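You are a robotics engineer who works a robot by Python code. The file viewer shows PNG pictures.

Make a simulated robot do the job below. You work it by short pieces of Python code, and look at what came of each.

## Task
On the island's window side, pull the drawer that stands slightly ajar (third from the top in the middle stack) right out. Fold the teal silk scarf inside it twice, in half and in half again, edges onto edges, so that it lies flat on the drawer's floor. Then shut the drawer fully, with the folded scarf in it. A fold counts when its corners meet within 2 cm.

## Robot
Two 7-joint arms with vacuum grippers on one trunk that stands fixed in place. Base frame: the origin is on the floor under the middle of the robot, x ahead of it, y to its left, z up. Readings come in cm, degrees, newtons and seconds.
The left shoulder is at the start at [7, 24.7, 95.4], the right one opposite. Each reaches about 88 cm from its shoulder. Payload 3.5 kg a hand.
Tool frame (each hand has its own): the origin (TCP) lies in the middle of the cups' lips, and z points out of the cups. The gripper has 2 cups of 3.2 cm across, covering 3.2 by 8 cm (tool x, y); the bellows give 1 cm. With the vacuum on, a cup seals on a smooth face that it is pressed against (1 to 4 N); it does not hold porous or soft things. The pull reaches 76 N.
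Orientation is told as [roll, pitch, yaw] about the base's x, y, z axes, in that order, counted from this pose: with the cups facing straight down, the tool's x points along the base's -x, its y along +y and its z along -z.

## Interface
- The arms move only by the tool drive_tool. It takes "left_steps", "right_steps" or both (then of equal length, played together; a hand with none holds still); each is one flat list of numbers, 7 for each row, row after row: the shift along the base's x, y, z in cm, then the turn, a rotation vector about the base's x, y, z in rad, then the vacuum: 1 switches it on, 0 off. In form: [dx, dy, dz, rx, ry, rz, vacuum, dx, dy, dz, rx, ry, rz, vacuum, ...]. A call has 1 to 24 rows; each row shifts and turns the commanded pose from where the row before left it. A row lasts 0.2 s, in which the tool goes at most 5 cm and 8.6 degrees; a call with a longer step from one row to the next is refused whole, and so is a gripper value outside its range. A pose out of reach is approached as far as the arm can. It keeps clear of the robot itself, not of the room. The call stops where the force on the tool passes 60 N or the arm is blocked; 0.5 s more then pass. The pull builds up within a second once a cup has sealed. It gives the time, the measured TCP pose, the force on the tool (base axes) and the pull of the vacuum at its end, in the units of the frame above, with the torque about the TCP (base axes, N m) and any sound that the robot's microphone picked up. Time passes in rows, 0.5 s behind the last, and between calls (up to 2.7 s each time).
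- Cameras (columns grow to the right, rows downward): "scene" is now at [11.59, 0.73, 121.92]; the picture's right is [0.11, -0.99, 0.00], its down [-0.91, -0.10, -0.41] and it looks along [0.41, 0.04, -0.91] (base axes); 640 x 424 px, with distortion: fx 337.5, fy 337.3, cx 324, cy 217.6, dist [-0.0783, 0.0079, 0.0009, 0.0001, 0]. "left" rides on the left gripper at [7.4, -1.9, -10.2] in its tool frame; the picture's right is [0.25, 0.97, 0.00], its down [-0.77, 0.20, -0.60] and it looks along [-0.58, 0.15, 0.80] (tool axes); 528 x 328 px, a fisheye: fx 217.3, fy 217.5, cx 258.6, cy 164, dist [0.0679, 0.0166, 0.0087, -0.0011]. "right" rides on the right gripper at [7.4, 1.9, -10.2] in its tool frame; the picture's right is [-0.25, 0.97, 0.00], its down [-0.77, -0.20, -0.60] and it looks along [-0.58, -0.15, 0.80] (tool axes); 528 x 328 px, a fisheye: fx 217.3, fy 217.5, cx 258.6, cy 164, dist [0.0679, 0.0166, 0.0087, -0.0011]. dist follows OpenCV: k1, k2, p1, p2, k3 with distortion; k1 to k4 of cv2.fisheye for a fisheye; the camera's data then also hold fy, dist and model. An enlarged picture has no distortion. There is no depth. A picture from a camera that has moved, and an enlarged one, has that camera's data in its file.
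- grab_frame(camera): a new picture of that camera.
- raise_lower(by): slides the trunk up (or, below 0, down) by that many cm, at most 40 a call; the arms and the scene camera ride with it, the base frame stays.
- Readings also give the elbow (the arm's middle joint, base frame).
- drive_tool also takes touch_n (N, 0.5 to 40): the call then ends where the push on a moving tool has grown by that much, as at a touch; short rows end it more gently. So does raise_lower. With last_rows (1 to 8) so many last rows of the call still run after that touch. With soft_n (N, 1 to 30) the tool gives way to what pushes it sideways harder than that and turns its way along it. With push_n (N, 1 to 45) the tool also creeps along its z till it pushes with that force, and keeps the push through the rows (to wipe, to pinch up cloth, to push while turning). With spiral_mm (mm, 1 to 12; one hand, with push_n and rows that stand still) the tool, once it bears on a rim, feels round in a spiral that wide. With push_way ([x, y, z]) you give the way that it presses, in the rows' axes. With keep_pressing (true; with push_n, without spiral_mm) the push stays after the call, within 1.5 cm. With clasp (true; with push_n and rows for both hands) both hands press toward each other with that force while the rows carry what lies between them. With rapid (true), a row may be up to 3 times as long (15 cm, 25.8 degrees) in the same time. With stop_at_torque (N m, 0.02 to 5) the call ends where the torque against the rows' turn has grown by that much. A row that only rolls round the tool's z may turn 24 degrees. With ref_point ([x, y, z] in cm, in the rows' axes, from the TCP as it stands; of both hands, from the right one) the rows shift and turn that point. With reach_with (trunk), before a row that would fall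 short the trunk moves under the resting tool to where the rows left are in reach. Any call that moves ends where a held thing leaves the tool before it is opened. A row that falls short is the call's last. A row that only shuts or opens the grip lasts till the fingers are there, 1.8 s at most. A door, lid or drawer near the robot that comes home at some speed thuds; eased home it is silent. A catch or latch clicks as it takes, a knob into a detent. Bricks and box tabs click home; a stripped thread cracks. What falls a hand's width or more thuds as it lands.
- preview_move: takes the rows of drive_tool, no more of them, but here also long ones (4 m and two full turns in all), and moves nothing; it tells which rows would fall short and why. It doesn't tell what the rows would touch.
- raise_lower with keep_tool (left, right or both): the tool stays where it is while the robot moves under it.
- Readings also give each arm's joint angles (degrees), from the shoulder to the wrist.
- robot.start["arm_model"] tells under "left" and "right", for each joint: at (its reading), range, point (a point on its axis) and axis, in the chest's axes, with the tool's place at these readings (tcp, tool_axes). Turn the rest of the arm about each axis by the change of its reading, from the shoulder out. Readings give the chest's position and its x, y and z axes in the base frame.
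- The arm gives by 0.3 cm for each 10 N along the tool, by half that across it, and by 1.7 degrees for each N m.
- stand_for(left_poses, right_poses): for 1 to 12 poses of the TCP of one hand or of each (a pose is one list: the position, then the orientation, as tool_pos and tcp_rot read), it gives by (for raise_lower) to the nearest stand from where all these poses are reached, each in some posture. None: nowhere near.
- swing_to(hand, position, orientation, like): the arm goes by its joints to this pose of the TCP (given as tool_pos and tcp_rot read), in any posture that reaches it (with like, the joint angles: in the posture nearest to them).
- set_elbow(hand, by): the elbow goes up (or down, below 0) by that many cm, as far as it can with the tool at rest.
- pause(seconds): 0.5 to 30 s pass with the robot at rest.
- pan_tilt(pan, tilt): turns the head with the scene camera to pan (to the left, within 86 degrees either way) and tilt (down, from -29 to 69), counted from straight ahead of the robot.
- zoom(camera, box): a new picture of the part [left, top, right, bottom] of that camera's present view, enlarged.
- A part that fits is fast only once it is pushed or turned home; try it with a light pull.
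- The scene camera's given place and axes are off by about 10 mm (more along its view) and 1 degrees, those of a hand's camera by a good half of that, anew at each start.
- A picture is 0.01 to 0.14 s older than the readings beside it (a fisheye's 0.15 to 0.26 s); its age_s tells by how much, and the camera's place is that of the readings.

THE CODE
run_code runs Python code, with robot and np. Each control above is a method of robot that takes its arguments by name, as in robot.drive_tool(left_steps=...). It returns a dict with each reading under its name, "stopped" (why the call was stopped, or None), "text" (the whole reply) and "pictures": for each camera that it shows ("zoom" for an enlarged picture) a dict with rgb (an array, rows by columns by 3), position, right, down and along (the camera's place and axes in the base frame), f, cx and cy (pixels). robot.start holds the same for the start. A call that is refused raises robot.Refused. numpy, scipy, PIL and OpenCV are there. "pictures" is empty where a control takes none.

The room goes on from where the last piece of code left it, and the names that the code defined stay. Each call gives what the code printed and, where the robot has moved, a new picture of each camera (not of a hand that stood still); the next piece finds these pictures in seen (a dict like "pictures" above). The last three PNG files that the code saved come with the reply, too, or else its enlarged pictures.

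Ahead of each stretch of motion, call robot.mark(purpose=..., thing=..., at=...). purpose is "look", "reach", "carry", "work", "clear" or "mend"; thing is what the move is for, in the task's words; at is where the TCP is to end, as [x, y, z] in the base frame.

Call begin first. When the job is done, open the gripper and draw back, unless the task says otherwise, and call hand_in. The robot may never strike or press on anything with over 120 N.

Request:
begin()

```text
The code runs in /workdir/runs/start0.
time_s: 0.0
left_tool_pos: [37.2, 46.12, 61.05]
left_tcp_rot: [-0.1, 0.0, 0.0]
left_force: [-0.1, 0.0, -0.4]
left_ft_torque: [-0.01, 0.03, -0.01]
left_pull: 0.1
left_joint angles: [129.2, 26.6, -23.6, 119.9, -3.0, -4.5, -34.7]
left_elbow: [33.15, 41.83, 112.98]
right_tool_pos: [52.42, 5.64, 68.79]
right_tcp_rot: [0.0, 0.0, 0.0]
right_force: [-0.3, 0.0, -0.1]
right_ft_torque: [-0.02, 0.01, 0.01]
right_pull: 0.1
right_joint angles: [106.7, -8.5, 62.3, 77.0, 63.8, -22.7, -3.3]
right_elbow: [40.82, -16.58, 103.98]
trunk travel left (down, up): [-45.0, 39.0]
chest position: [0.09, 0.05, 95.41]
chest axes: [[1.0, -0.0002, -0.0002], [0.0002, 1.0, -0.0002], [0.0002, 0.0002, 1.0]]
head pan, tilt: [6.2, 65.6]
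at 0 s; pictures: scene, right, left
```

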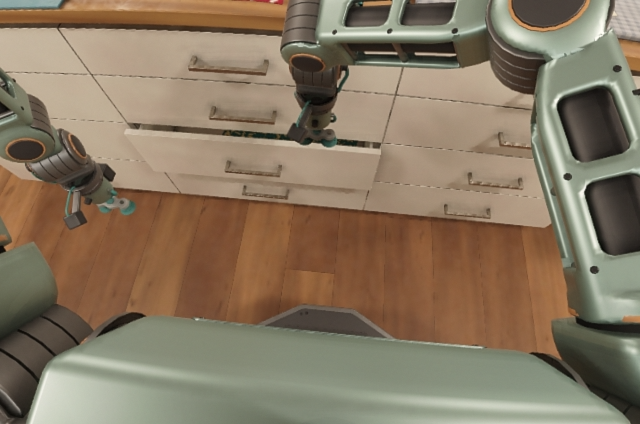

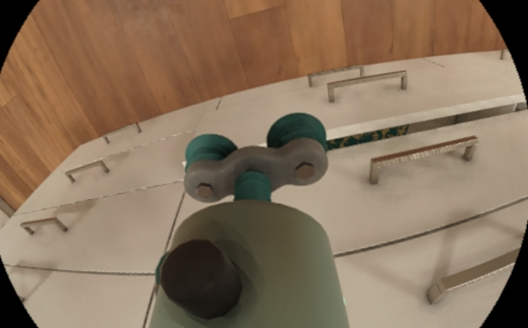

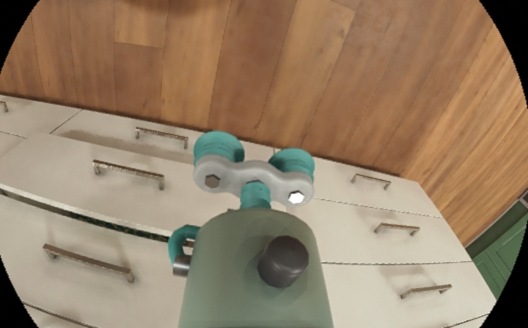

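```python
import json
from PIL import Image
print(robot.start.keys())
for k,v in robot.start['pictures'].items():
    print(k,{a:(b if a!='rgb' else b.shape) for a,b in v.items()})
print(json.dumps(robot.start['arm_model'],default=str))
P0=robot.start['pictures']
for k in P0:
    im=Image.fromarray(P0[k]['rgb']); im=im.resize((im.width*3,im.height*3),Image.LANCZOS); im.save(f'{k}0.png')
```

```text
dict_keys(['stopped', 'text', 'time_s', 'left_tool_pos', 'left_tcp_rot', 'left_force', 'left_ft_torque', 'left_pull', 'left_joint angles', 'left_elbow', 'right_tool_pos', 'right_tcp_rot', 'right_force', 'right_ft_torque', 'right_pull', 'right_joint angles', 'right_elbow', 'trunk travel left (down, up)', 'chest position', 'chest axes', 'head pan, tilt', 'pictures', 'arm_model'])
scene {'position': array([ 11.59,   0.73, 121.92]), 'right': array([ 1.078e-01, -9.942e-01,  2.000e-04]), 'down': array([-0.9057, -0.0983, -0.4123]), 'along': array([ 0.4099,  0.0443, -0.9111]), 'f': 337.5, 'cx': 324.0, 'cy': 217.6, 'fy': 337.3, 'dist': array([-0.0783,  0.0079,  0.0009,  0.0001,  0.    ]), 'model': 'radial', 'age_s': 0.025, 'rgb': (424, 640, 3)}
right {'position': array([44.91,  7.56, 78.78]), 'right': array([ 0.2533,  0.9674, -0.0013]), 'down': array([ 0.7713, -0.201 ,  0.604 ]), 'along': array([ 0.5839, -0.1539, -0.7971]), 'f': 217.3, 'cx': 258.6, 'cy': 164.0, 'fy': 217.5, 'dist': array([ 0.0679,  0.0166,  0.0087, -0.0011]), 'model': 'fisheye', 'age_s': 0.217, 'rgb': (328, 528, 3)}
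left {'position': array([29.72, 44.09, 71.32]), 'right': array([-2.517e-01,  9.678e-01,  4.000e-04]), 'down': array([0.7706, 0.2002, 0.6052]), 'along': array([ 0.5857,  0.1525, -0.7961]), 'f': 217.3, 'cx': 258.6, 'cy': 164.0, 'fy': 217.5, 'dist': array([ 0.0679,  0.0166,  0.0087, -0.0011]), 'model': 'fisheye', 'age_s': 0.187, 'rgb': (328, 528, 3)}
{"left": {"at": [129.16, 26.62, -23.64, 119.87, -2.97, -4.54, -34.69], "range": [[-66.0, 170.0], [-23.0, 147.0], [-147.0, 147.0], [2.0, 144.0], [-84.0, 84.0], [-115.0, 115.0], [-172.0, 172.0]], "point": [[6.98, 17.4, 0.01], [6.98, 24.65, 0.01], [14.41, 29.45, 6.07], [33.11, 41.77, 17.63], [36.57, 45.78, -7.62], [37.08, 46.13, -15.36], [37.08, 46.14, -20.86]], "axis": [[0.0, -1.0, -0.0002], [-0.6316, -0.0002, 0.7753], [-0.6931, -0.448, -0.5647], [-0.5715, 0.8189, 0.0518], [0.8198, 0.5671, 0.0795], [0.5689, -0.8224, -0.0001], [-0.0002, -0.0002, 1.0]], "slides": [false, false, false, false, false, false, false], "tcp": [37.08, 46.14, -34.36], "tool_axes": [[-1.0, 0.0002, -0.0002], [0.0002, 1.0, 0.0002], [0.0002, 0.0002, -1.0]]}, "right": {"at": [106.71, -8.47, 62.28, 77.02, 63.84, -22.68, -3.29], "range": [[-66.0, 170.0], [-23.0, 147.0], [-147.0, 147.0], [2.0, 144.0], [-84.0, 84.0], [-115.0, 115.0], [-172.0, 172.0]], "point": [[6.98, -17.44, 0.0], [6.98, -24.69, 0.0], [17.14, -23.11, 3.05], [40.85, -16.71, 8.67], [49.39, 5.82, -0.54], [52.38, 5.65, -7.71], [52.38, 5.65, -13.21]], "axis": [[0.0, -1.0, -0.0002], [0.2877, 0.0002, -0.9577], [0.9473, 0.1472, 0.2846], [-0.3203, 0.4599, 0.8282], [-0.9211, 0.0533, -0.3858], [-0.0576, -0.9983, -0.0003], [0.0001, 0.0003, -1.0]], "slides": [false, false, false, false, false, false, false], "tcp": [52.38, 5.65, -26.71], "tool_axes": [[-1.0, 0.0002, -0.0001], [0.0002, 1.0, 0.0003], [0.0001, 0.0003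, -1.0]]}}
at 0 s; pictures: scene0.png, right0.png, left0.png
```

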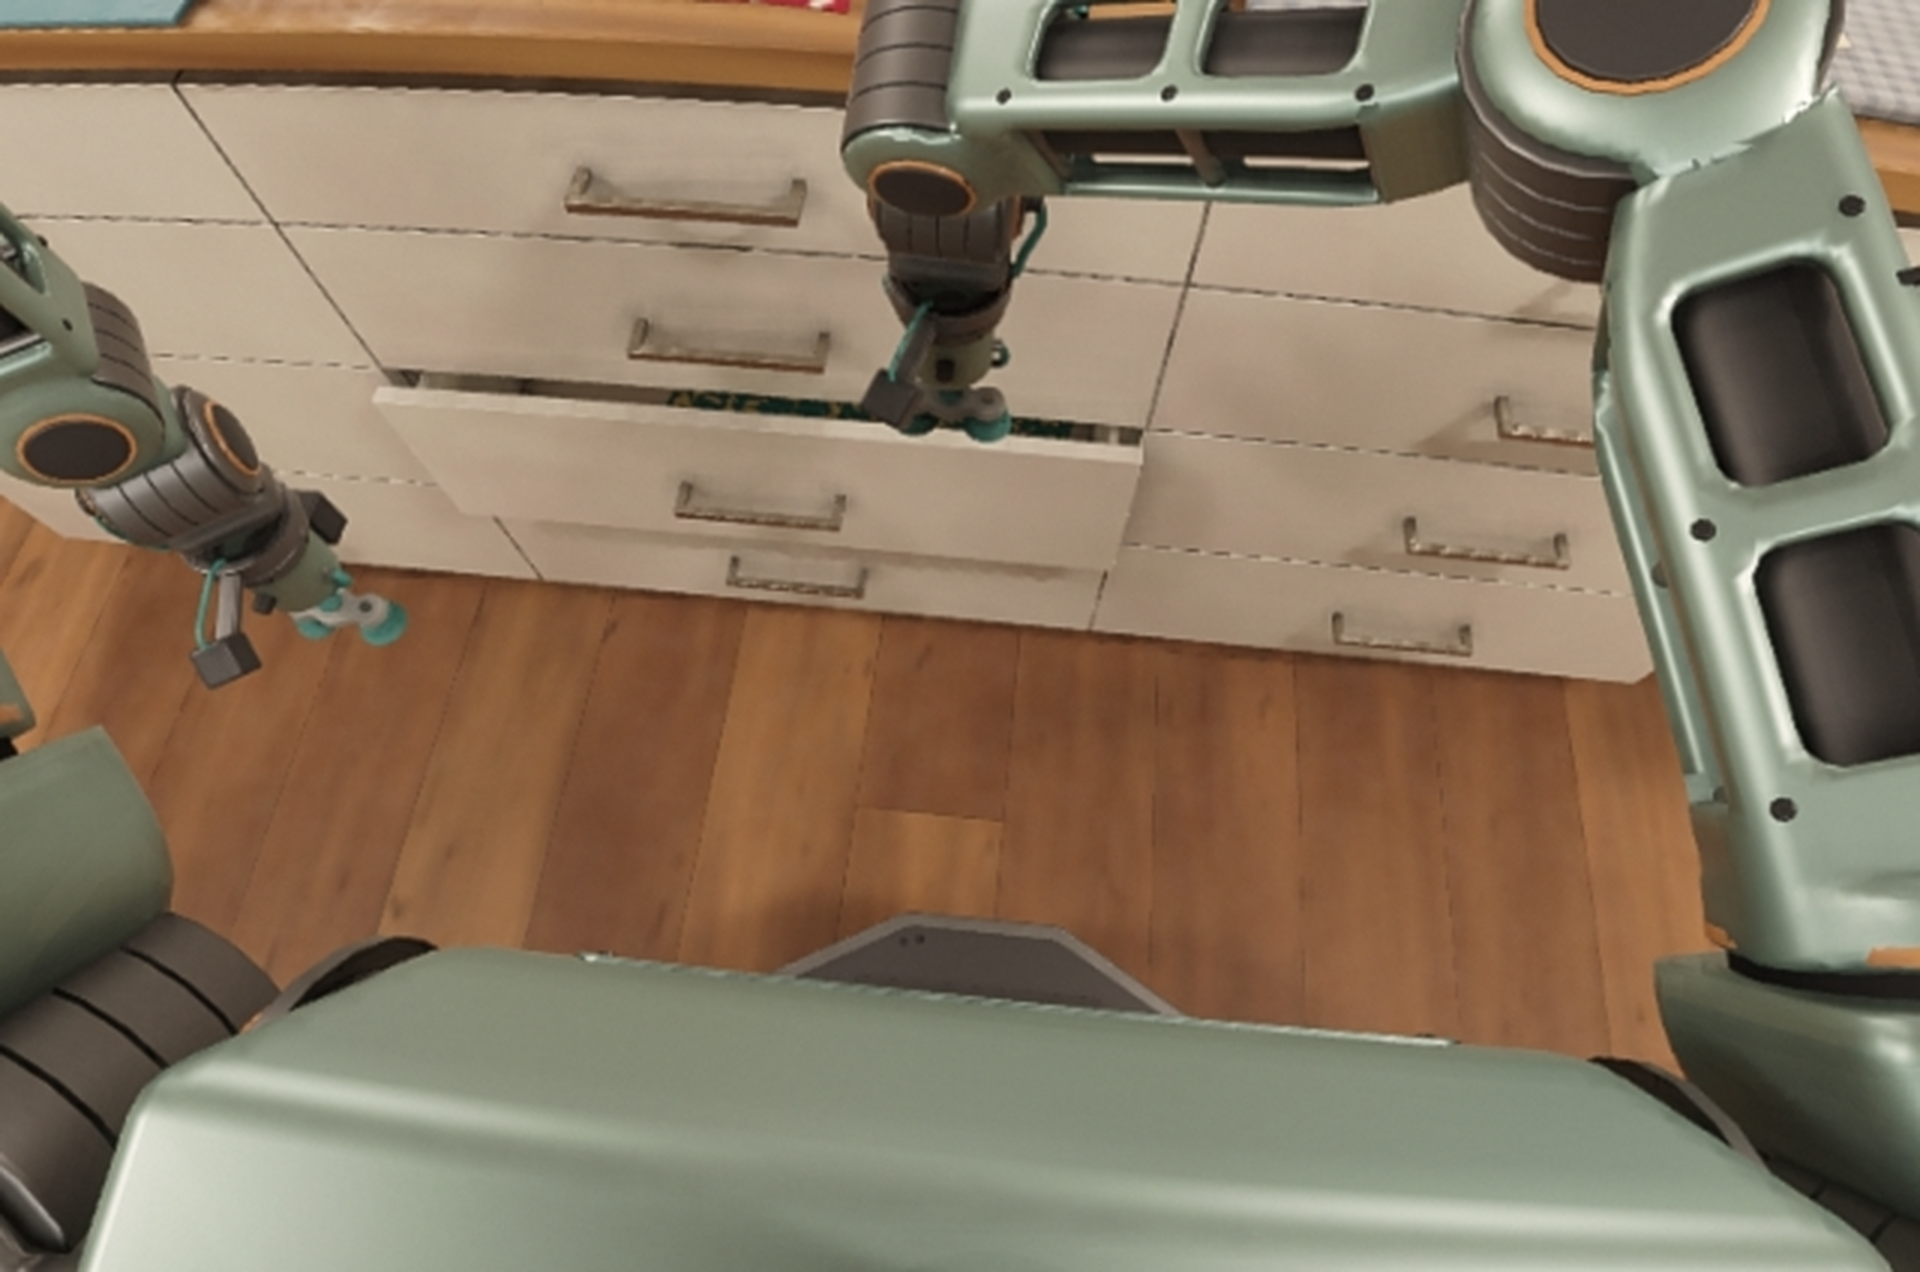

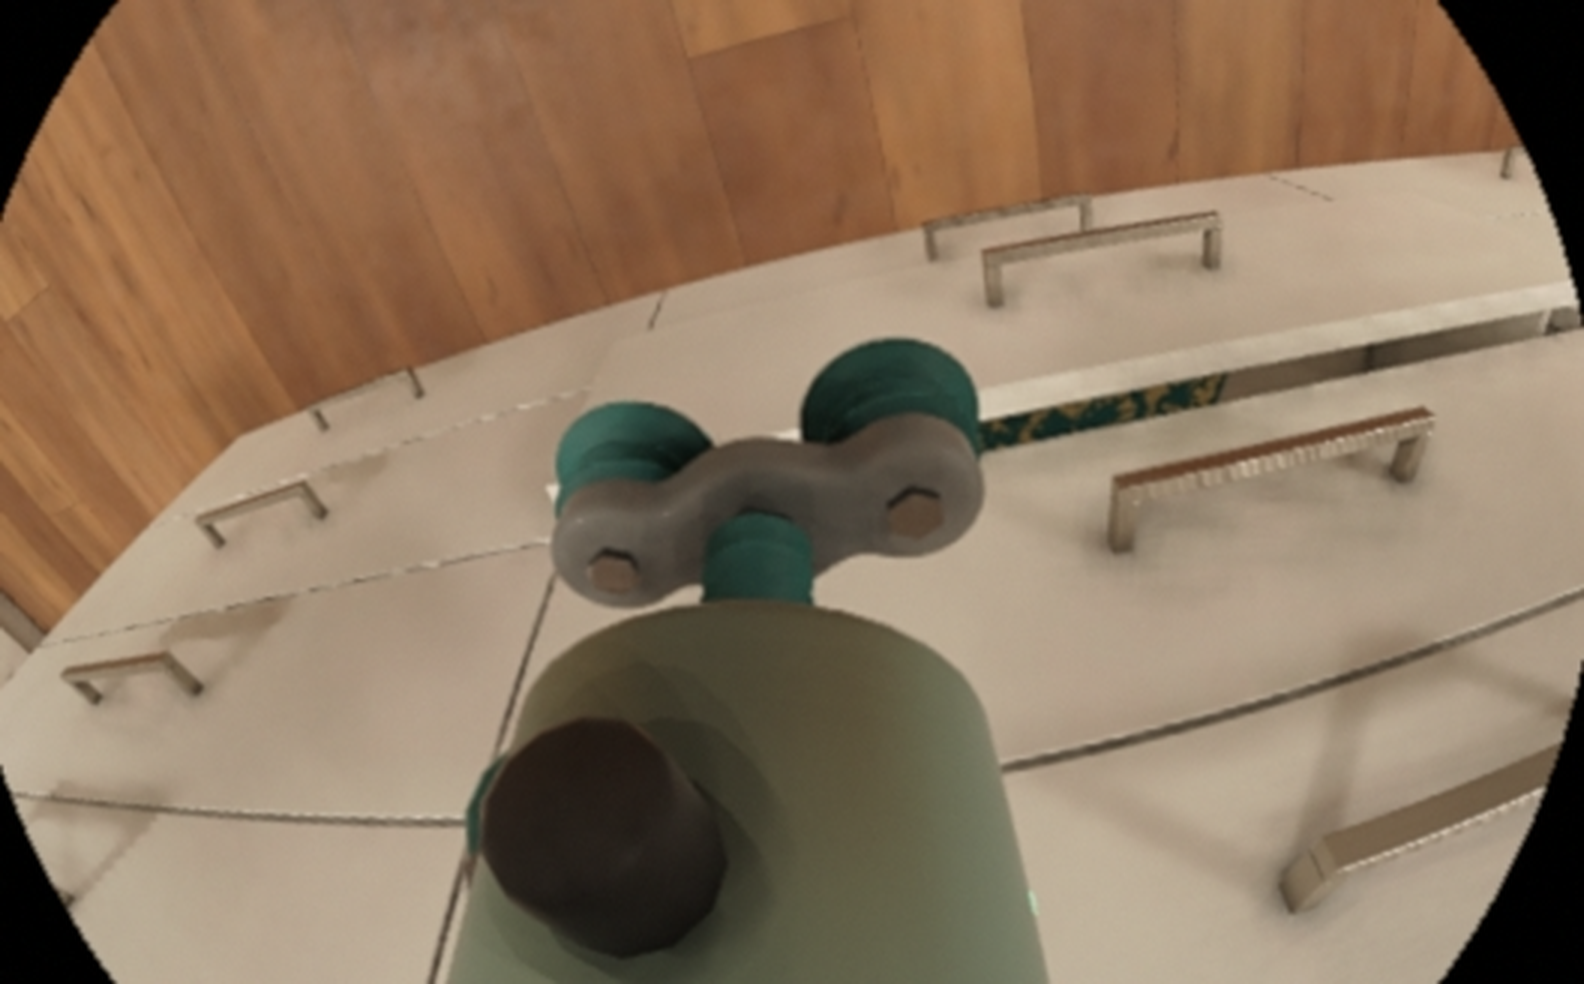

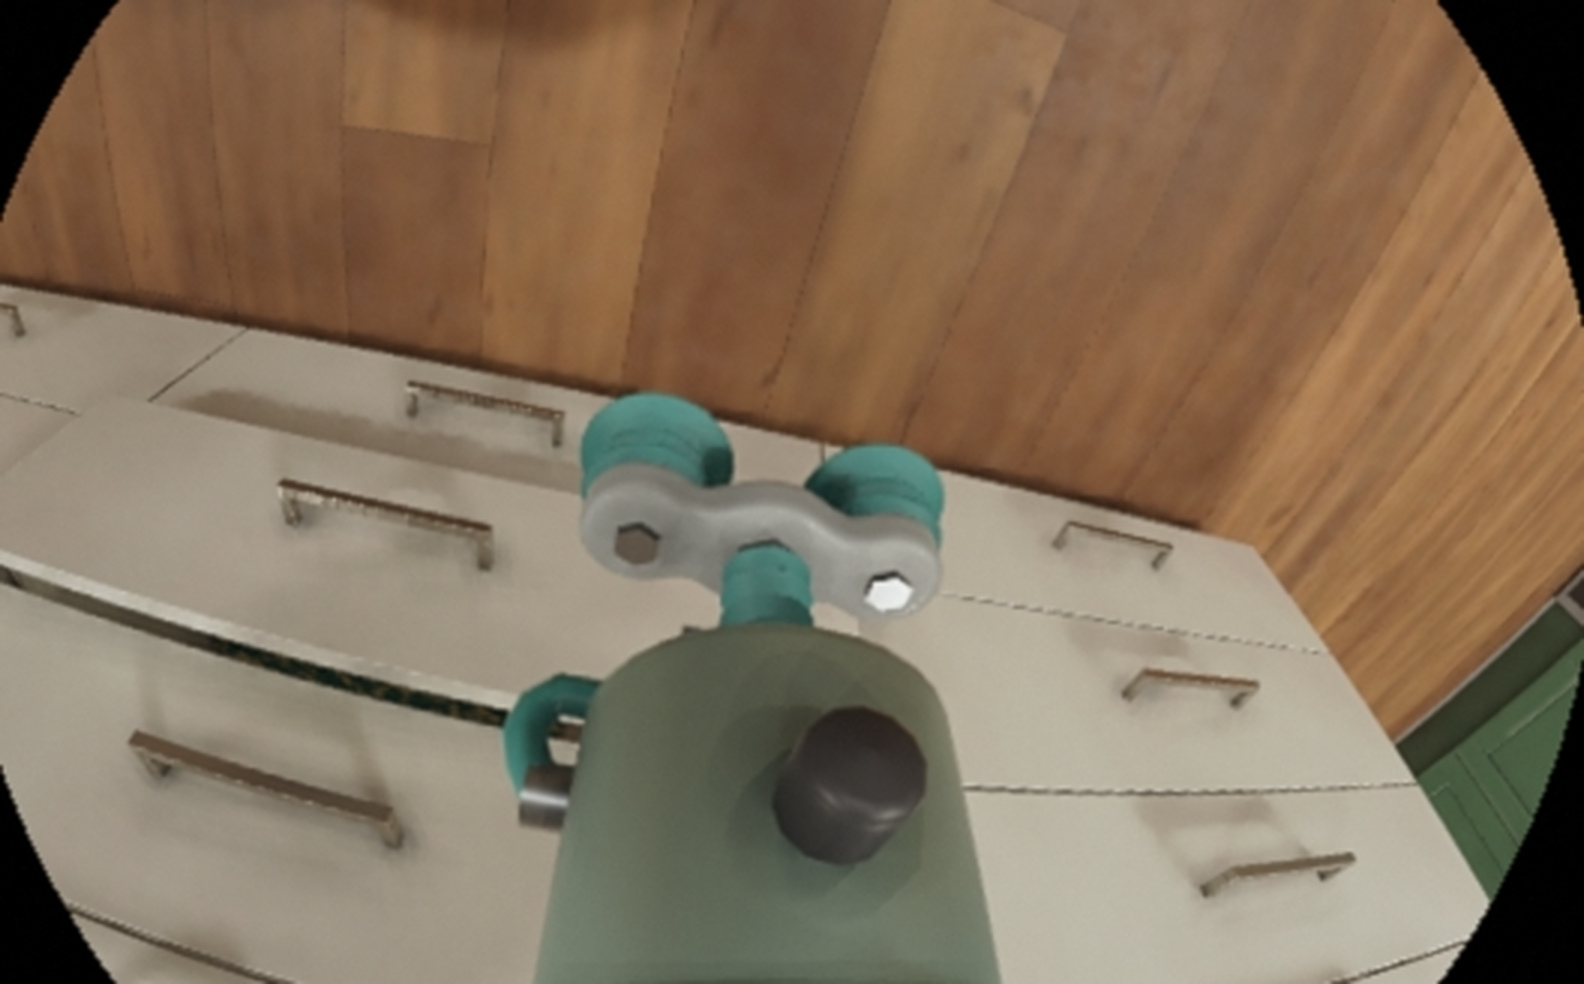

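```python
import cv2
from scipy.spatial.transform import Rotation as Rot
np.set_printoptions(precision=2,suppress=True,linewidth=160)
def camR(c): return np.stack([c['right'],c['down'],c['along']],1)
def Kmat(c): return np.array([[c['f'],0,c['cx']],[0,c.get('fy',c['f']),c['cy']],[0,0,1.]])
def ray(c,u,v):
    p=np.array([[[u,v]]],float)
    m=c.get('model',None)
    if m=='fisheye':
        xd=(u-c['cx'])/c['f']; yd=(v-c['cy'])/c['fy']; rd=np.hypot(xd,yd); k=c['dist']; th=rd
        for _ in range(30):
            f=th*(1+k[0]*th**2+k[1]*th**4+k[2]*th**6+k[3]*th**8)-rd
            th-=f/(1+3*k[0]*th**2+5*k[1]*th**4+7*k[2]*th**6+9*k[3]*th**8)
        d=np.array([np.sin(th)*xd/max(rd,1e-9),np.sin(th)*yd/max(rd,1e-9),np.cos(th)])
    elif m=='radial':
        q=cv2.undistortPointsIter(p,Kmat(c),np.array(c['dist'],float),None,None,(3,50,1e-9))[0,0]; d=np.array([q[0],q[1],1])
    else:
        d=np.array([(u-c['cx'])/c['f'],(v-c['cy'])/c.get('fy',c['f']),1])
    d=camR(c)@d; return np.array(c['position'],float),d/np.linalg.norm(d)
def proj(c,X):
    X=np.atleast_2d(np.array(X,float)); q=(X-c['position'])@camR(c); m=c.get('model',None)
    if m=='fisheye':
        r=np.hypot(q[:,0],q[:,1]); th=np.arctan2(r,q[:,2]); k=c['dist']
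        rd=th*(1+k[0]*th**2+k[1]*th**4+k[2]*th**6+k[3]*th**8)
        return np.stack([c['cx']+c['f']*rd*q[:,0]/np.maximum(r,1e-9),c['cy']+c['fy']*rd*q[:,1]/np.maximum(r,1e-9)],1)
    x=q[:,0]/q[:,2]; y=q[:,1]/q[:,2]
    if m=='radial':
        k1,k2,p1,p2,k3=c['dist']; r2=x*x+y*y; s=1+k1*r2+k2*r2**2+k3*r2**3
        x,y=x*s+2*p1*x*y+p2*(r2+2*x*x),y*s+p1*(r2+2*y*y)+2*p2*x*y
    return np.stack([c['cx']+c['f']*x,c['cy']+c.get('fy',c['f'])*y],1)
def tri(obs):
    A=np.zeros((3,3));b=np.zeros(3);rs=[]
    for c,u,v in obs:
        o,d=ray(c,u,v);M=np.eye(3)-np.outer(d,d);A+=M;b+=M@o;rs.append((o,M))
    X=np.linalg.solve(A,b); return X,np.array([np.linalg.norm(M@(X-o)) for o,M in rs])
def hit(c,u,v,ax,val):
    o,d=ray(c,u,v); return o+d*(val-o[ax])/d[ax]
S,L,R_=P0['scene'],P0['left'],P0['right']
t=lambda u,v:((u+.5)/3-.5,(v+.5)/3-.5)
print('h3 right foot',tri([(S,*t(841,497)),(R_,*t(994,303)),(L,*t(291,520))]))
print('h3 left foot',tri([(S,*t(686,484)),(R_,*t(1212,266)),(L,*t(484,567))]))
print('h3 right top',tri([(S,*t(842,526)),(R_,*t(986,254)),(L,*t(281,483))]))
print('h3 left top',tri([(S,*t(677,512)),(R_,*t(1218,214)),(L,*t(491,527))]))
print('h2 right foot',tri([(S,*t(825,334)),(R_,*t(1120,548)),(L,*t(160,772))]))
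print('h2 left foot',tri([(S,*t(642,320)),(R_,*t(1405,480)),(L,*t(393,843))]))
print('h4 right foot',tri([(S,*t(862,570)),(R_,*t(932,260)),(L,*t(411,415))]))
print('h4 left foot',tri([(S,*t(735,558)),(R_,*t(1086,230)),(L,*t(557,442))]))
print('bottom right seam',tri([(S,*t(1090,630)),(R_,*t(664,294)),(L,*t(246,330))]))
print('floor',tri([(S,*t(1001,821)),(R_,*t(692,58)),(L,*t(345,125))]))
for nm,c in (('zs',('scene',[110,90,400,220])),):
    z=robot.zoom(camera=c[0],box=c[1])
```

```text
h3 right foot (array([61.9 , 17.84, 41.8 ]), array([0.86, 1.04, 0.2 ]))
h3 left foot (array([61.86, 32.69, 41.95]), array([0.81, 0.85, 0.2 ]))
h3 right top (array([58.86, 17.53, 41.55]), array([0.68, 0.92, 0.26]))
h3 left top (array([58.7 , 33.08, 41.55]), array([0.81, 0.81, 0.07]))
h2 right foot (array([65.98, 17.96, 59.54]), array([0.57, 0.54, 0.1 ]))
h2 left foot (array([65.7 , 32.94, 59.82]), array([0.56, 0.26, 0.33]))
h4 right foot (array([64.98, 17.89, 22.6 ]), array([1.13, 1.38, 0.34]))
h4 left foot (array([65.03, 32.49, 22.23]), array([1.19, 1.22, 0.16]))
bottom right seam (array([64.94, -8.43, 13.32]), array([0.92, 1.53, 0.68]))
floor (array([43.26,  0.08,  3.63]), array([0.72, 1.33, 0.73]))
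at 0 s; pictures: 002_zoom.png
```

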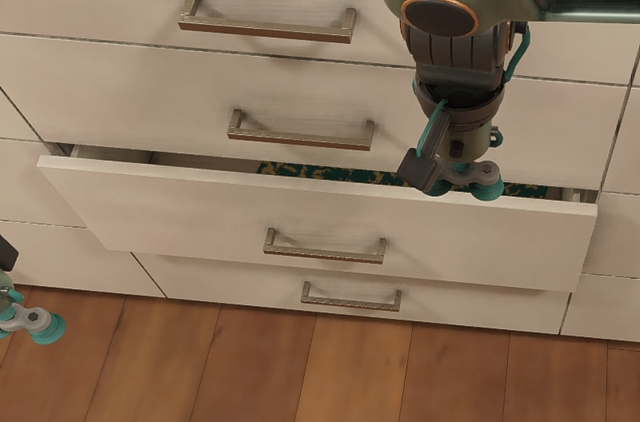

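```python
for nm,(u,v) in dict(tl=(374,401),tr=(1141,463),bl=(463,514),br=(1114,570)).items():
    print(nm,hit(S,*t(u,v),0,62.3))
for nm,(u,v) in dict(seamL=(385,370),seamR=(1147,430),topL=(176,85),base1=(905,915),base2=(1060,928)).items():
    print(nm,hit(S,*t(u,v),0,66.3), hit(S,*t(u,v),2,20))
print(proj(S,[[37.2,46.12+2.4,61.05],[37.2,46.12-2.4,61.05],[52.42,5.64+2.4,68.79],[52.42,5.64-2.4,68.79]])*3+1)
print(robot.stand_for(left_poses=[[62,45,43,0,-90,0],[40,45,43,0,-90,0],[22,45,43,0,-90,0]]))
print(robot.stand_for(left_poses=[[62,45,43,0,-90,0],[22,45,43,0,-90,0],[55,25,35,0,0,0],[30,25,35,0,0,0]],right_poses=[[55,0,35,0,0,0],[30,0,35,0,0,0],[55,20,35,0,0,0],[30,20,35,0,0,0]]))
r=robot.preview_move(left_steps=[20,-1,-18,0,-np.pi/2,0,0, 5,0,0,0,0,0,0, -20,0,0,0,0,0,0, -10,0,0,0,0,0,0,-10,0,0,0,0,0,0,-5,0,0,0,0,0,0])
print(r)
```

```text
tl [62.3  60.21 51.39]
tr [62.3  -7.97 51.48]
bl [62.3  60.66 32.3 ]
br [62.3  -8.02 33.01]
seamL [66.3  61.03 50.76] [89.95 87.1  20.  ]
seamR [66.3  -8.45 50.8 ] [ 90.   -12.43  20.  ]
topL [66.3  60.61 80.5 ] [146.2  148.05  20.  ]
base1 [  66.3    28.76 -210.23] [28.38  9.33 20.  ]
base2 [  66.3   -20.98 -202.82] [28.76 -6.08 20.  ]
[[ 329.01  613.99]
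 [ 392.16  620.38]
 [ 928.74  411.  ]
 [1002.27  417.4 ]]
{'stopped': None, 'text': 'by: -20.0', 'by': -20.0, 'pictures': {}}
{'stopped': None, 'text': 'by: None', 'by': None, 'pictures': {}}
{'stopped': None, 'text': 'every row is in reach', 'every row is in reach': '', 'pictures': {}}
at 0 s; pictures: scene
```

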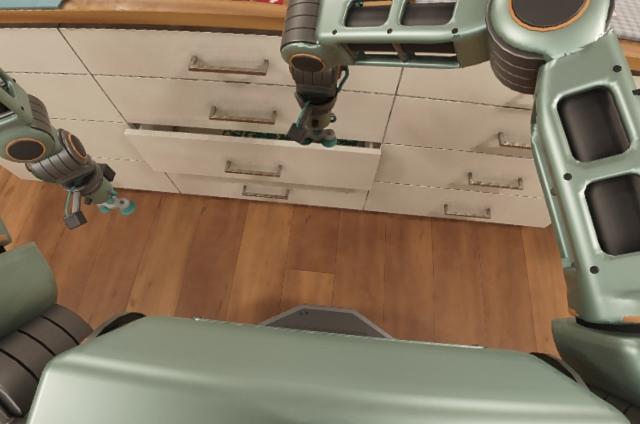

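```python
for p in ([55,25,35,0,0,0],[30,25,35,0,0,0],[55,0,35,0,0,0],[30,0,35,0,0,0],[42,10,35,0,0,0]):
    print(p,'L',robot.stand_for(left_poses=[p])['text'],'R',robot.stand_for(right_poses=[p])['text'])
AM=robot.start['arm_model']
def fk(hand,q,chest=(0.09,0.05,95.41)):
    m=AM[hand]; T=np.eye(4); pts=[]
    for i in range(7):
        p=np.array(m['point'][i]); a=np.array(m['axis'][i]); a=a/np.linalg.norm(a)
        pts.append(T[:3,:3]@p+T[:3,3])
        Rm=Rot.from_rotvec(a*np.radians(q[i]-m['at'][i])).as_matrix()
        Ti=np.eye(4);Ti[:3,:3]=Rm;Ti[:3,3]=p-Rm@p; T=T@Ti
    tcp=T[:3,:3]@np.array(m['tcp'])+T[:3,3]
    return np.array(pts)+chest,tcp+chest,T[:3,:3]@np.array(m['tool_axes']).T
for h in ('left','right'):
    p,tc,Rm=fk(h,AM[h]['at']); print(p,tc,np.linalg.norm(np.diff(p,axis=0),axis=1))
z=robot.zoom(camera='scene',box=[270,90,376,160])
z=robot.zoom(camera='scene',box=[50,160,156,230])
```

```text
[55, 25, 35, 0, 0, 0] L by: -20.0 R by: None
[30, 25, 35, 0, 0, 0] L by: 0.0 R by: None
[55, 0, 35, 0, 0, 0] L by: None R by: -30.0
[30, 0, 35, 0, 0, 0] L by: 0.0 R by: 0.0
[42, 10, 35, 0, 0, 0] L by: -10.0 R by: -20.0
[[  7.07  17.45  95.42]
 [  7.07  24.7   95.42]
 [ 14.5   29.5  101.48]
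 [ 33.2   41.82 113.04]
 [ 36.66  45.83  87.79]
 [ 37.17  46.18  80.05]
 [ 37.17  46.19  74.55]] [37.17 46.19 61.05] [ 7.25 10.72 25.2  25.8   7.76  5.5 ]
[[  7.07 -17.39  95.41]
 [  7.07 -24.64  95.41]
 [ 17.23 -23.06  98.46]
 [ 40.94 -16.66 104.08]
 [ 49.48   5.87  94.87]
 [ 52.47   5.7   87.7 ]
 [ 52.47   5.7   82.2 ]] [52.47  5.7  68.7 ] [ 7.25 10.72 25.19 25.79  7.77  5.5 ]
at 0 s; pictures: scene, 017_zoom.png, 018_zoom.png
```

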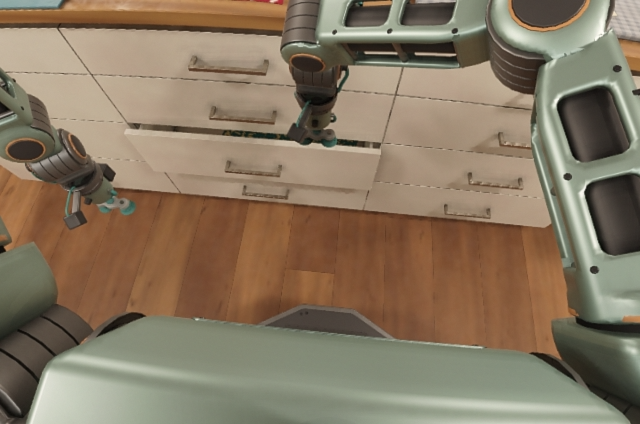

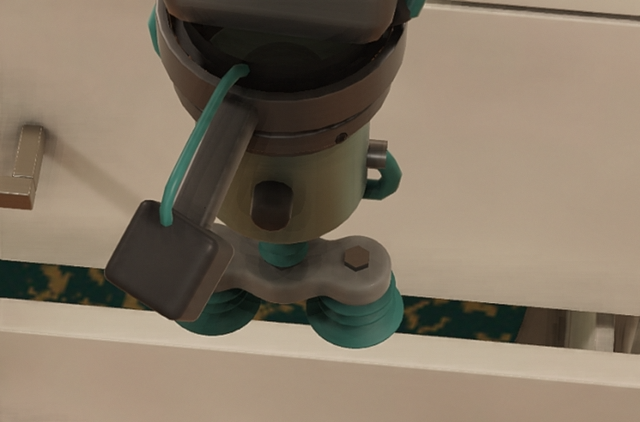

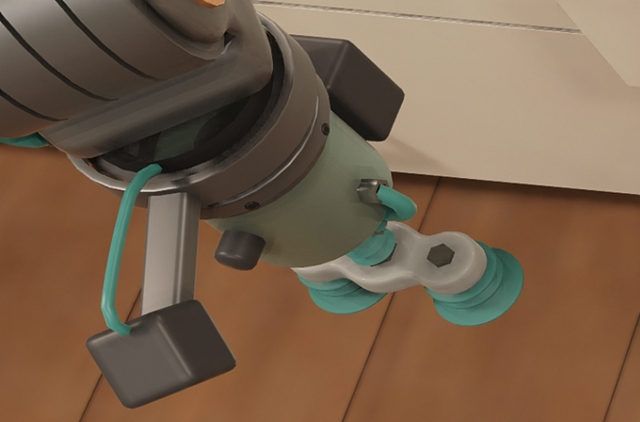

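```python
last=dict(robot.start)
def upd(r):
    global last
    for k,v in r.items():
        if k!='pictures': last[k]=v
    return r
def pos(h): return np.array(last[h+'_tool_pos'],float)
def rot(h): return Rot.from_euler('xyz',last[h+'_tcp_rot'],degrees=True)
def E(*a): return Rot.from_euler('xyz',a,degrees=True)
RD=np.diag([-1.,1,-1])
def rows_from(P,Rs,vac):
    out=[]
    for i in range(1,len(P)):
        v=vac[i-1] if hasattr(vac,'__len__') else vac
        out+=list(map(float,P[i]-P[i-1]))+list(map(float,(Rs[i]*Rs[i-1].inv()).as_rotvec()))+[v]
    return out
def ease(n,a=0.25):
    s=np.linspace(0,1,2001); v=np.minimum(1,np.minimum(s,1-s)/a+1e-3); c=np.cumsum(v); c=(c-c[0])/(c[-1]-c[0])
    return np.interp(np.linspace(0,1,n+1),s,c)
def bez(pts,s):
    pts=[np.array(p,float) for p in pts]
    while len(pts)>1: pts=[(1-s)*a+s*b for a,b in zip(pts[:-1],pts[1:])]
    return pts[0]
def path(h,p1,r1=None,n=10,via=(),vac=0,a=0.25):
    p0,r0=pos(h),rot(h); r1=r0 if r1 is None else r1
    ss=ease(n,a); rv=(r1*r0.inv()).as_rotvec()
    return rows_from([bez([p0,*via,p1],s) for s in ss],[Rot.from_rotvec(rv*s)*r0 for s in ss],vac)
def show(r,hs=('left','right')):
    print('t',r.get('time_s'),'stopped',r['stopped'],'chest',r.get('chest position'),[ (k,v) for k,v in r.items() if 'sound' in k or 'heard' in k])
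    for h in hs: print(' ',h,r[h+'_tool_pos'],r[h+'_tcp_rot'],'F',r[h+'_force'],'T',r[h+'_ft_torque'],'pull',r[h+'_pull'],'q',r[h+'_joint angles'],'el',r[h+'_elbow'])
def drive(**k):
    r=upd(robot.drive_tool(**k)); show(r,[h for h in ('left','right') if h+'_steps' in k]); return r
rows=path('left',[58.5,44,46],E(0,-90,0),n=15,via=[[48,45,50]])
print(robot.preview_move(left_steps=rows)['text'])
robot.mark(purpose='reach',thing='the ajar drawer',at=[62.3,44,46])
r=drive(left_steps=rows)
print(r['text'])
```

```text
every row is in reach
t 3.4 stopped None chest [0.08, 0.05, 95.41] []
  left [58.29, 44.0, 45.96] [-78.4, -89.7, 78.5] F [-0.3, -0.8, 0.0] T [-0.01, 0.0, 0.02] pull 0.0 q [47.7, 31.6, 20.5, 40.2, -74.8, 51.7, -65.7] el [28.27, 42.43, 72.5]
time_s: 3.4
left_tool_pos: [58.29, 44.0, 45.96]
left_tcp_rot: [-78.4, -89.7, 78.5]
left_force: [-0.3, -0.8, 0.0]
left_ft_torque: [-0.01, 0.0, 0.02]
left_pull: 0.0
left_joint angles: [47.7, 31.6, 20.5, 40.2, -74.8, 51.7, -65.7]
left_elbow: [28.27, 42.43, 72.5]
right_tool_pos: [52.43, 5.65, 68.78]
right_tcp_rot: [0.0, 0.0, 0.0]
right_force: [0.6, 0.0, -0.9]
right_ft_torque: [0.02, -0.02, 0.01]
right_pull: 0.1
right_joint angles: [106.7, -8.5, 62.3, 77.0, 63.8, -22.7, -3.3]
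right_elbow: [40.82, -16.58, 103.98]
left joints allow a turn about the tool's z of: [340.0, -300.0]
trunk travel left (down, up): [-45.0, 39.0]
chest position: [0.08, 0.05, 95.41]
chest axes: [[1.0, 0.0001, -0.0002], [-0.0001, 1.0, -0.0002], [0.0002, 0.0002, 1.0]]
head pan, tilt: [6.2, 65.6]
at 3 s; pictures: scene, left
```

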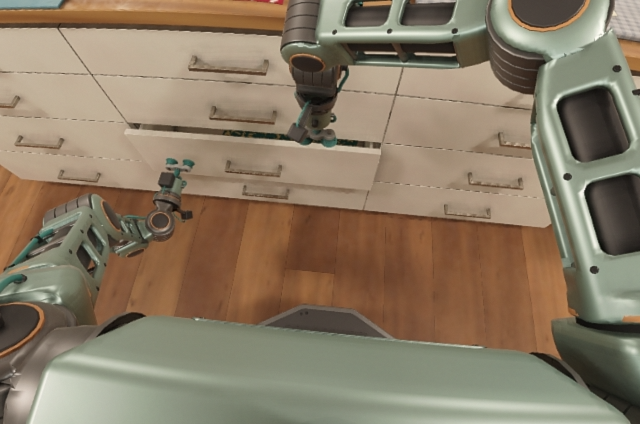

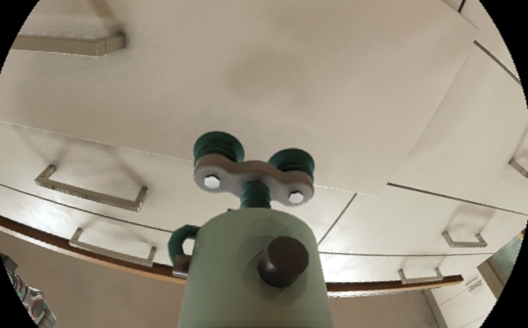

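```python
r=drive(left_steps=[1.2,0,0,0,0,0,1]*2+[0.4,0,0,0,0,0,1]*8,touch_n=3)
print(r['text'])
```

```text
t 6.1 stopped stopped in row 8 (left hand): the force on the tool changed by as much as was asked; the commanded pose now lies on the row's line, as far along as the tool got chest [0.09, 0.06, 95.41] []
  left [62.72, 44.09, 45.98] [-86.6, -89.8, 86.5] F [2.4, 0.4, -0.2] T [0.03, 0.0, -0.06] pull 75.5 q [47.5, 29.1, 23.1, 31.4, -63.3, 48.2, -54.9] el [28.42, 41.05, 72.02]
time_s: 6.1
left_tool_pos: [62.72, 44.09, 45.98]
left_tcp_rot: [-86.6, -89.8, 86.5]
left_force: [2.4, 0.4, -0.2]
left_ft_torque: [0.03, 0.0, -0.06]
left_pull: 75.5
left_joint angles: [47.5, 29.1, 23.1, 31.4, -63.3, 48.2, -54.9]
left_elbow: [28.42, 41.05, 72.02]
right_tool_pos: [52.43, 5.66, 68.78]
right_tcp_rot: [0.0, 0.0, 0.0]
right_force: [0.6, 0.1, 0.2]
right_ft_torque: [0.03, 0.0, -0.03]
right_pull: 0.0
right_joint angles: [106.7, -8.5, 62.3, 77.0, 63.8, -22.7, -3.3]
right_elbow: [40.82, -16.58, 103.98]
left joints allow a turn about the tool's z of: [330.0, -300.0]
trunk travel left (down, up): [-45.0, 39.0]
chest position: [0.09, 0.06, 95.41]
chest axes: [[1.0, -0.0001, -0.0002], [0.0001, 1.0, -0.0003], [0.0002, 0.0003, 1.0]]
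head pan, tilt: [6.2, 65.6]
stopped in row 8 (left hand): the force on the tool changed by as much as was asked; the commanded pose now lies on the row's line, as far along as the tool got
at 6 s; pictures: scene, left
```

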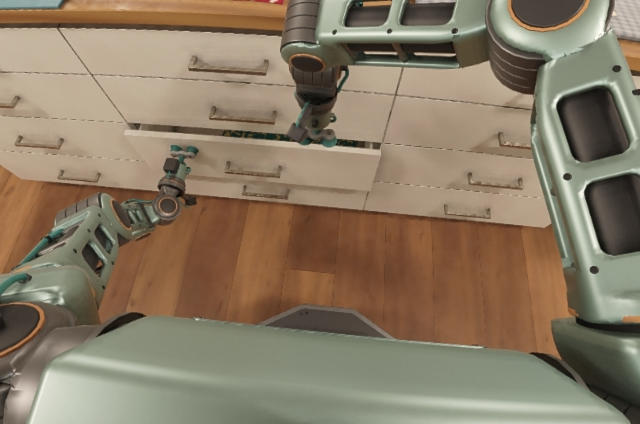

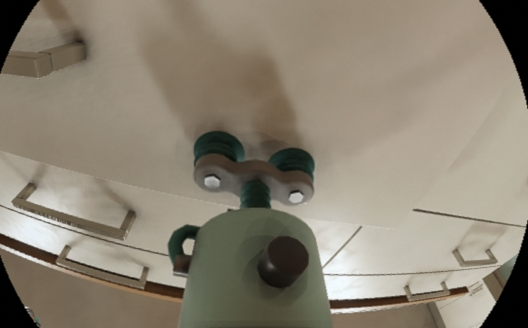

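```python
robot.mark(purpose='work',thing='the ajar drawer: pull it right out',at=[25,44,46])
p=pos('left')
rows=path('left',p+[-20,0,0],n=14,vac=1)
r=drive(left_steps=rows,soft_n=8)
```

```text
t 9.3 stopped None chest [0.09, 0.06, 95.41] []
  left [42.82, 44.07, 46.12] [69.6, -89.3, -69.5] F [3.2, 0.7, -0.8] T [0.26, -0.12, 0.0] pull 75.9 q [16.2, 50.2, 78.6, 68.9, -84.9, 9.4, -108.0] el [13.64, 50.3, 71.13]
at 9 s; pictures: scene, left
```

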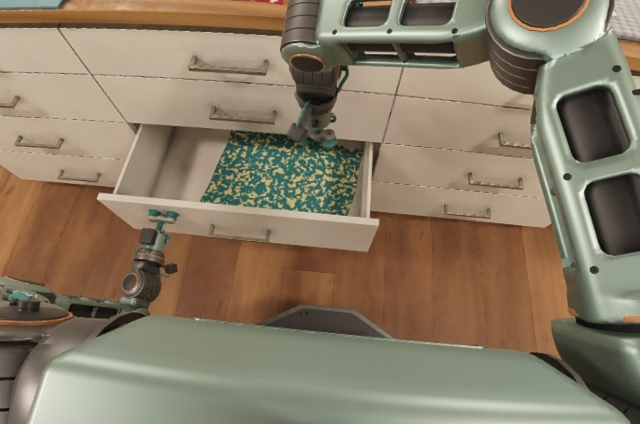

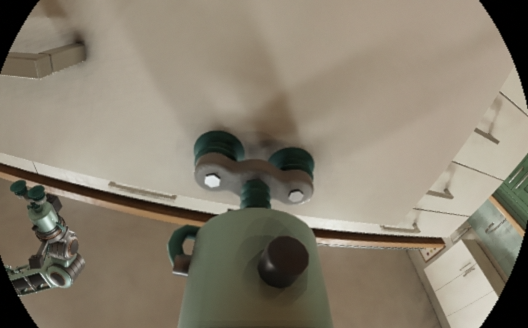

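```python
print(robot.preview_move(left_steps=[-1.2,0,0,0,0,0,1]*22))
z=robot.zoom(camera='scene',box=[90,100,390,290])
```

```text
{'stopped': None, 'text': 'every row is in reach', 'every row is in reach': '', 'pictures': {}}
at 9 s; pictures: scene, 028_zoom.png
```

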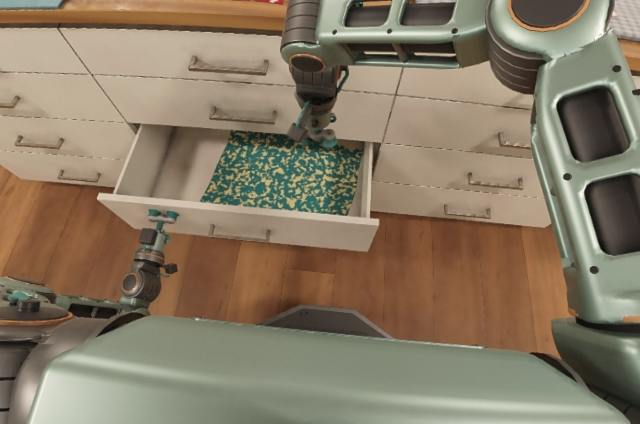

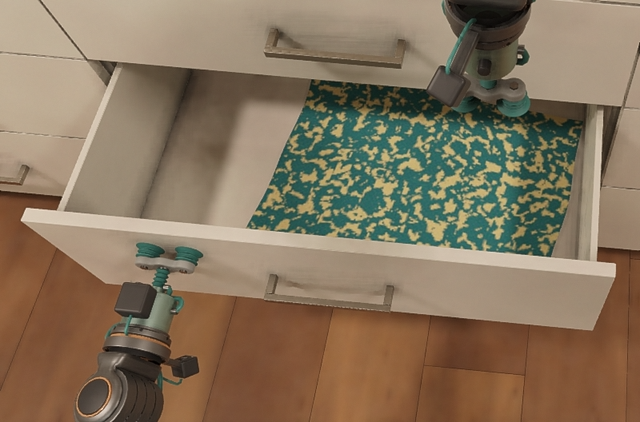

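```python
r=drive(left_steps=[-1.0,0,0,0,0,0,1]*22,touch_n=14)
```

```text
t 15.0 stopped stopped in row 13 (left hand): the force on the tool changed by as much as was asked; the commanded pose now lies on the row's line, as far along as the tool got chest [0.13, -0.01, 95.52] []
  left [31.15, 44.1, 46.21] [70.6, -89.3, -70.4] F [4.3, -1.3, -4.9] T [0.32, 0.0, 0.0] pull 75.9 q [-13.9, 51.2, 109.7, 78.1, -83.1, -10.1, -116.7] el [1.86, 50.64, 71.41]
at 15 s; pictures: scene, left
```

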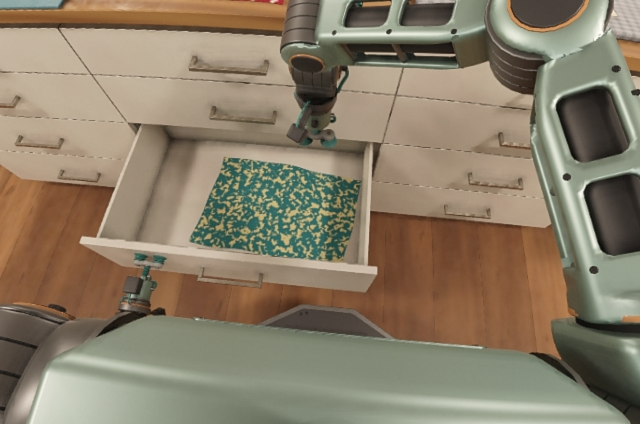

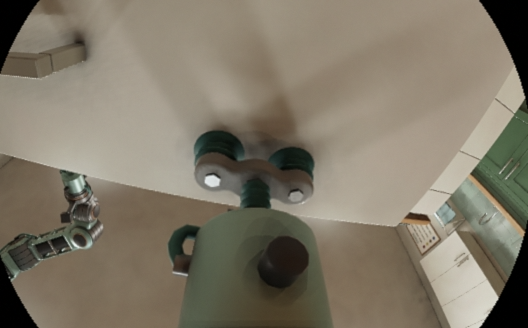

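```python
r=drive(left_steps=[-0.3,0,0,0,0,0,1]*4,touch_n=10)
z=robot.zoom(camera='scene',box=[170,125,390,285]); Z1=z['pictures']['zoom']
f=robot.grab_frame(camera='right'); R1=f['pictures']['right']
Image.fromarray(Z1['rgb']).resize((Z1['rgb'].shape[1]*2,Z1['rgb'].shape[0]*2),Image.LANCZOS).save('a.png')
Image.fromarray(R1['rgb']).resize((1584,984),Image.LANCZOS).save('b.png')
print({a:(b if a!='rgb' else b.shape) for a,b in Z1.items()})
```

```text
t 16.1 stopped stopped in row 3 (left hand): the force on the tool changed by as much as was asked; the commanded pose now lies on the row's line, as far along as the tool got chest [0.1, -0.03, 95.52] []
  left [31.16, 44.1, 46.21] [75.1, -89.2, -74.9] F [3.0, -2.0, -0.2] T [0.24, 0.01, -0.02] pull 75.3 q [-15.6, 50.8, 112.7, 78.4, -81.5, -11.5, -117.3] el [1.28, 50.35, 71.18]
{'position': array([ 11.58,   0.72, 121.98]), 'right': array([ 0.11, -0.99,  0.  ]), 'down': array([-0.91, -0.1 , -0.41]), 'along': array([ 0.41,  0.04, -0.91]), 'f': 871.0, 'cx': 437.4, 'cy': 245.0, 'age_s': 0.027, 'rgb': (422, 640, 3)}
at 16 s; pictures: scene, left, a.png, b.png
```

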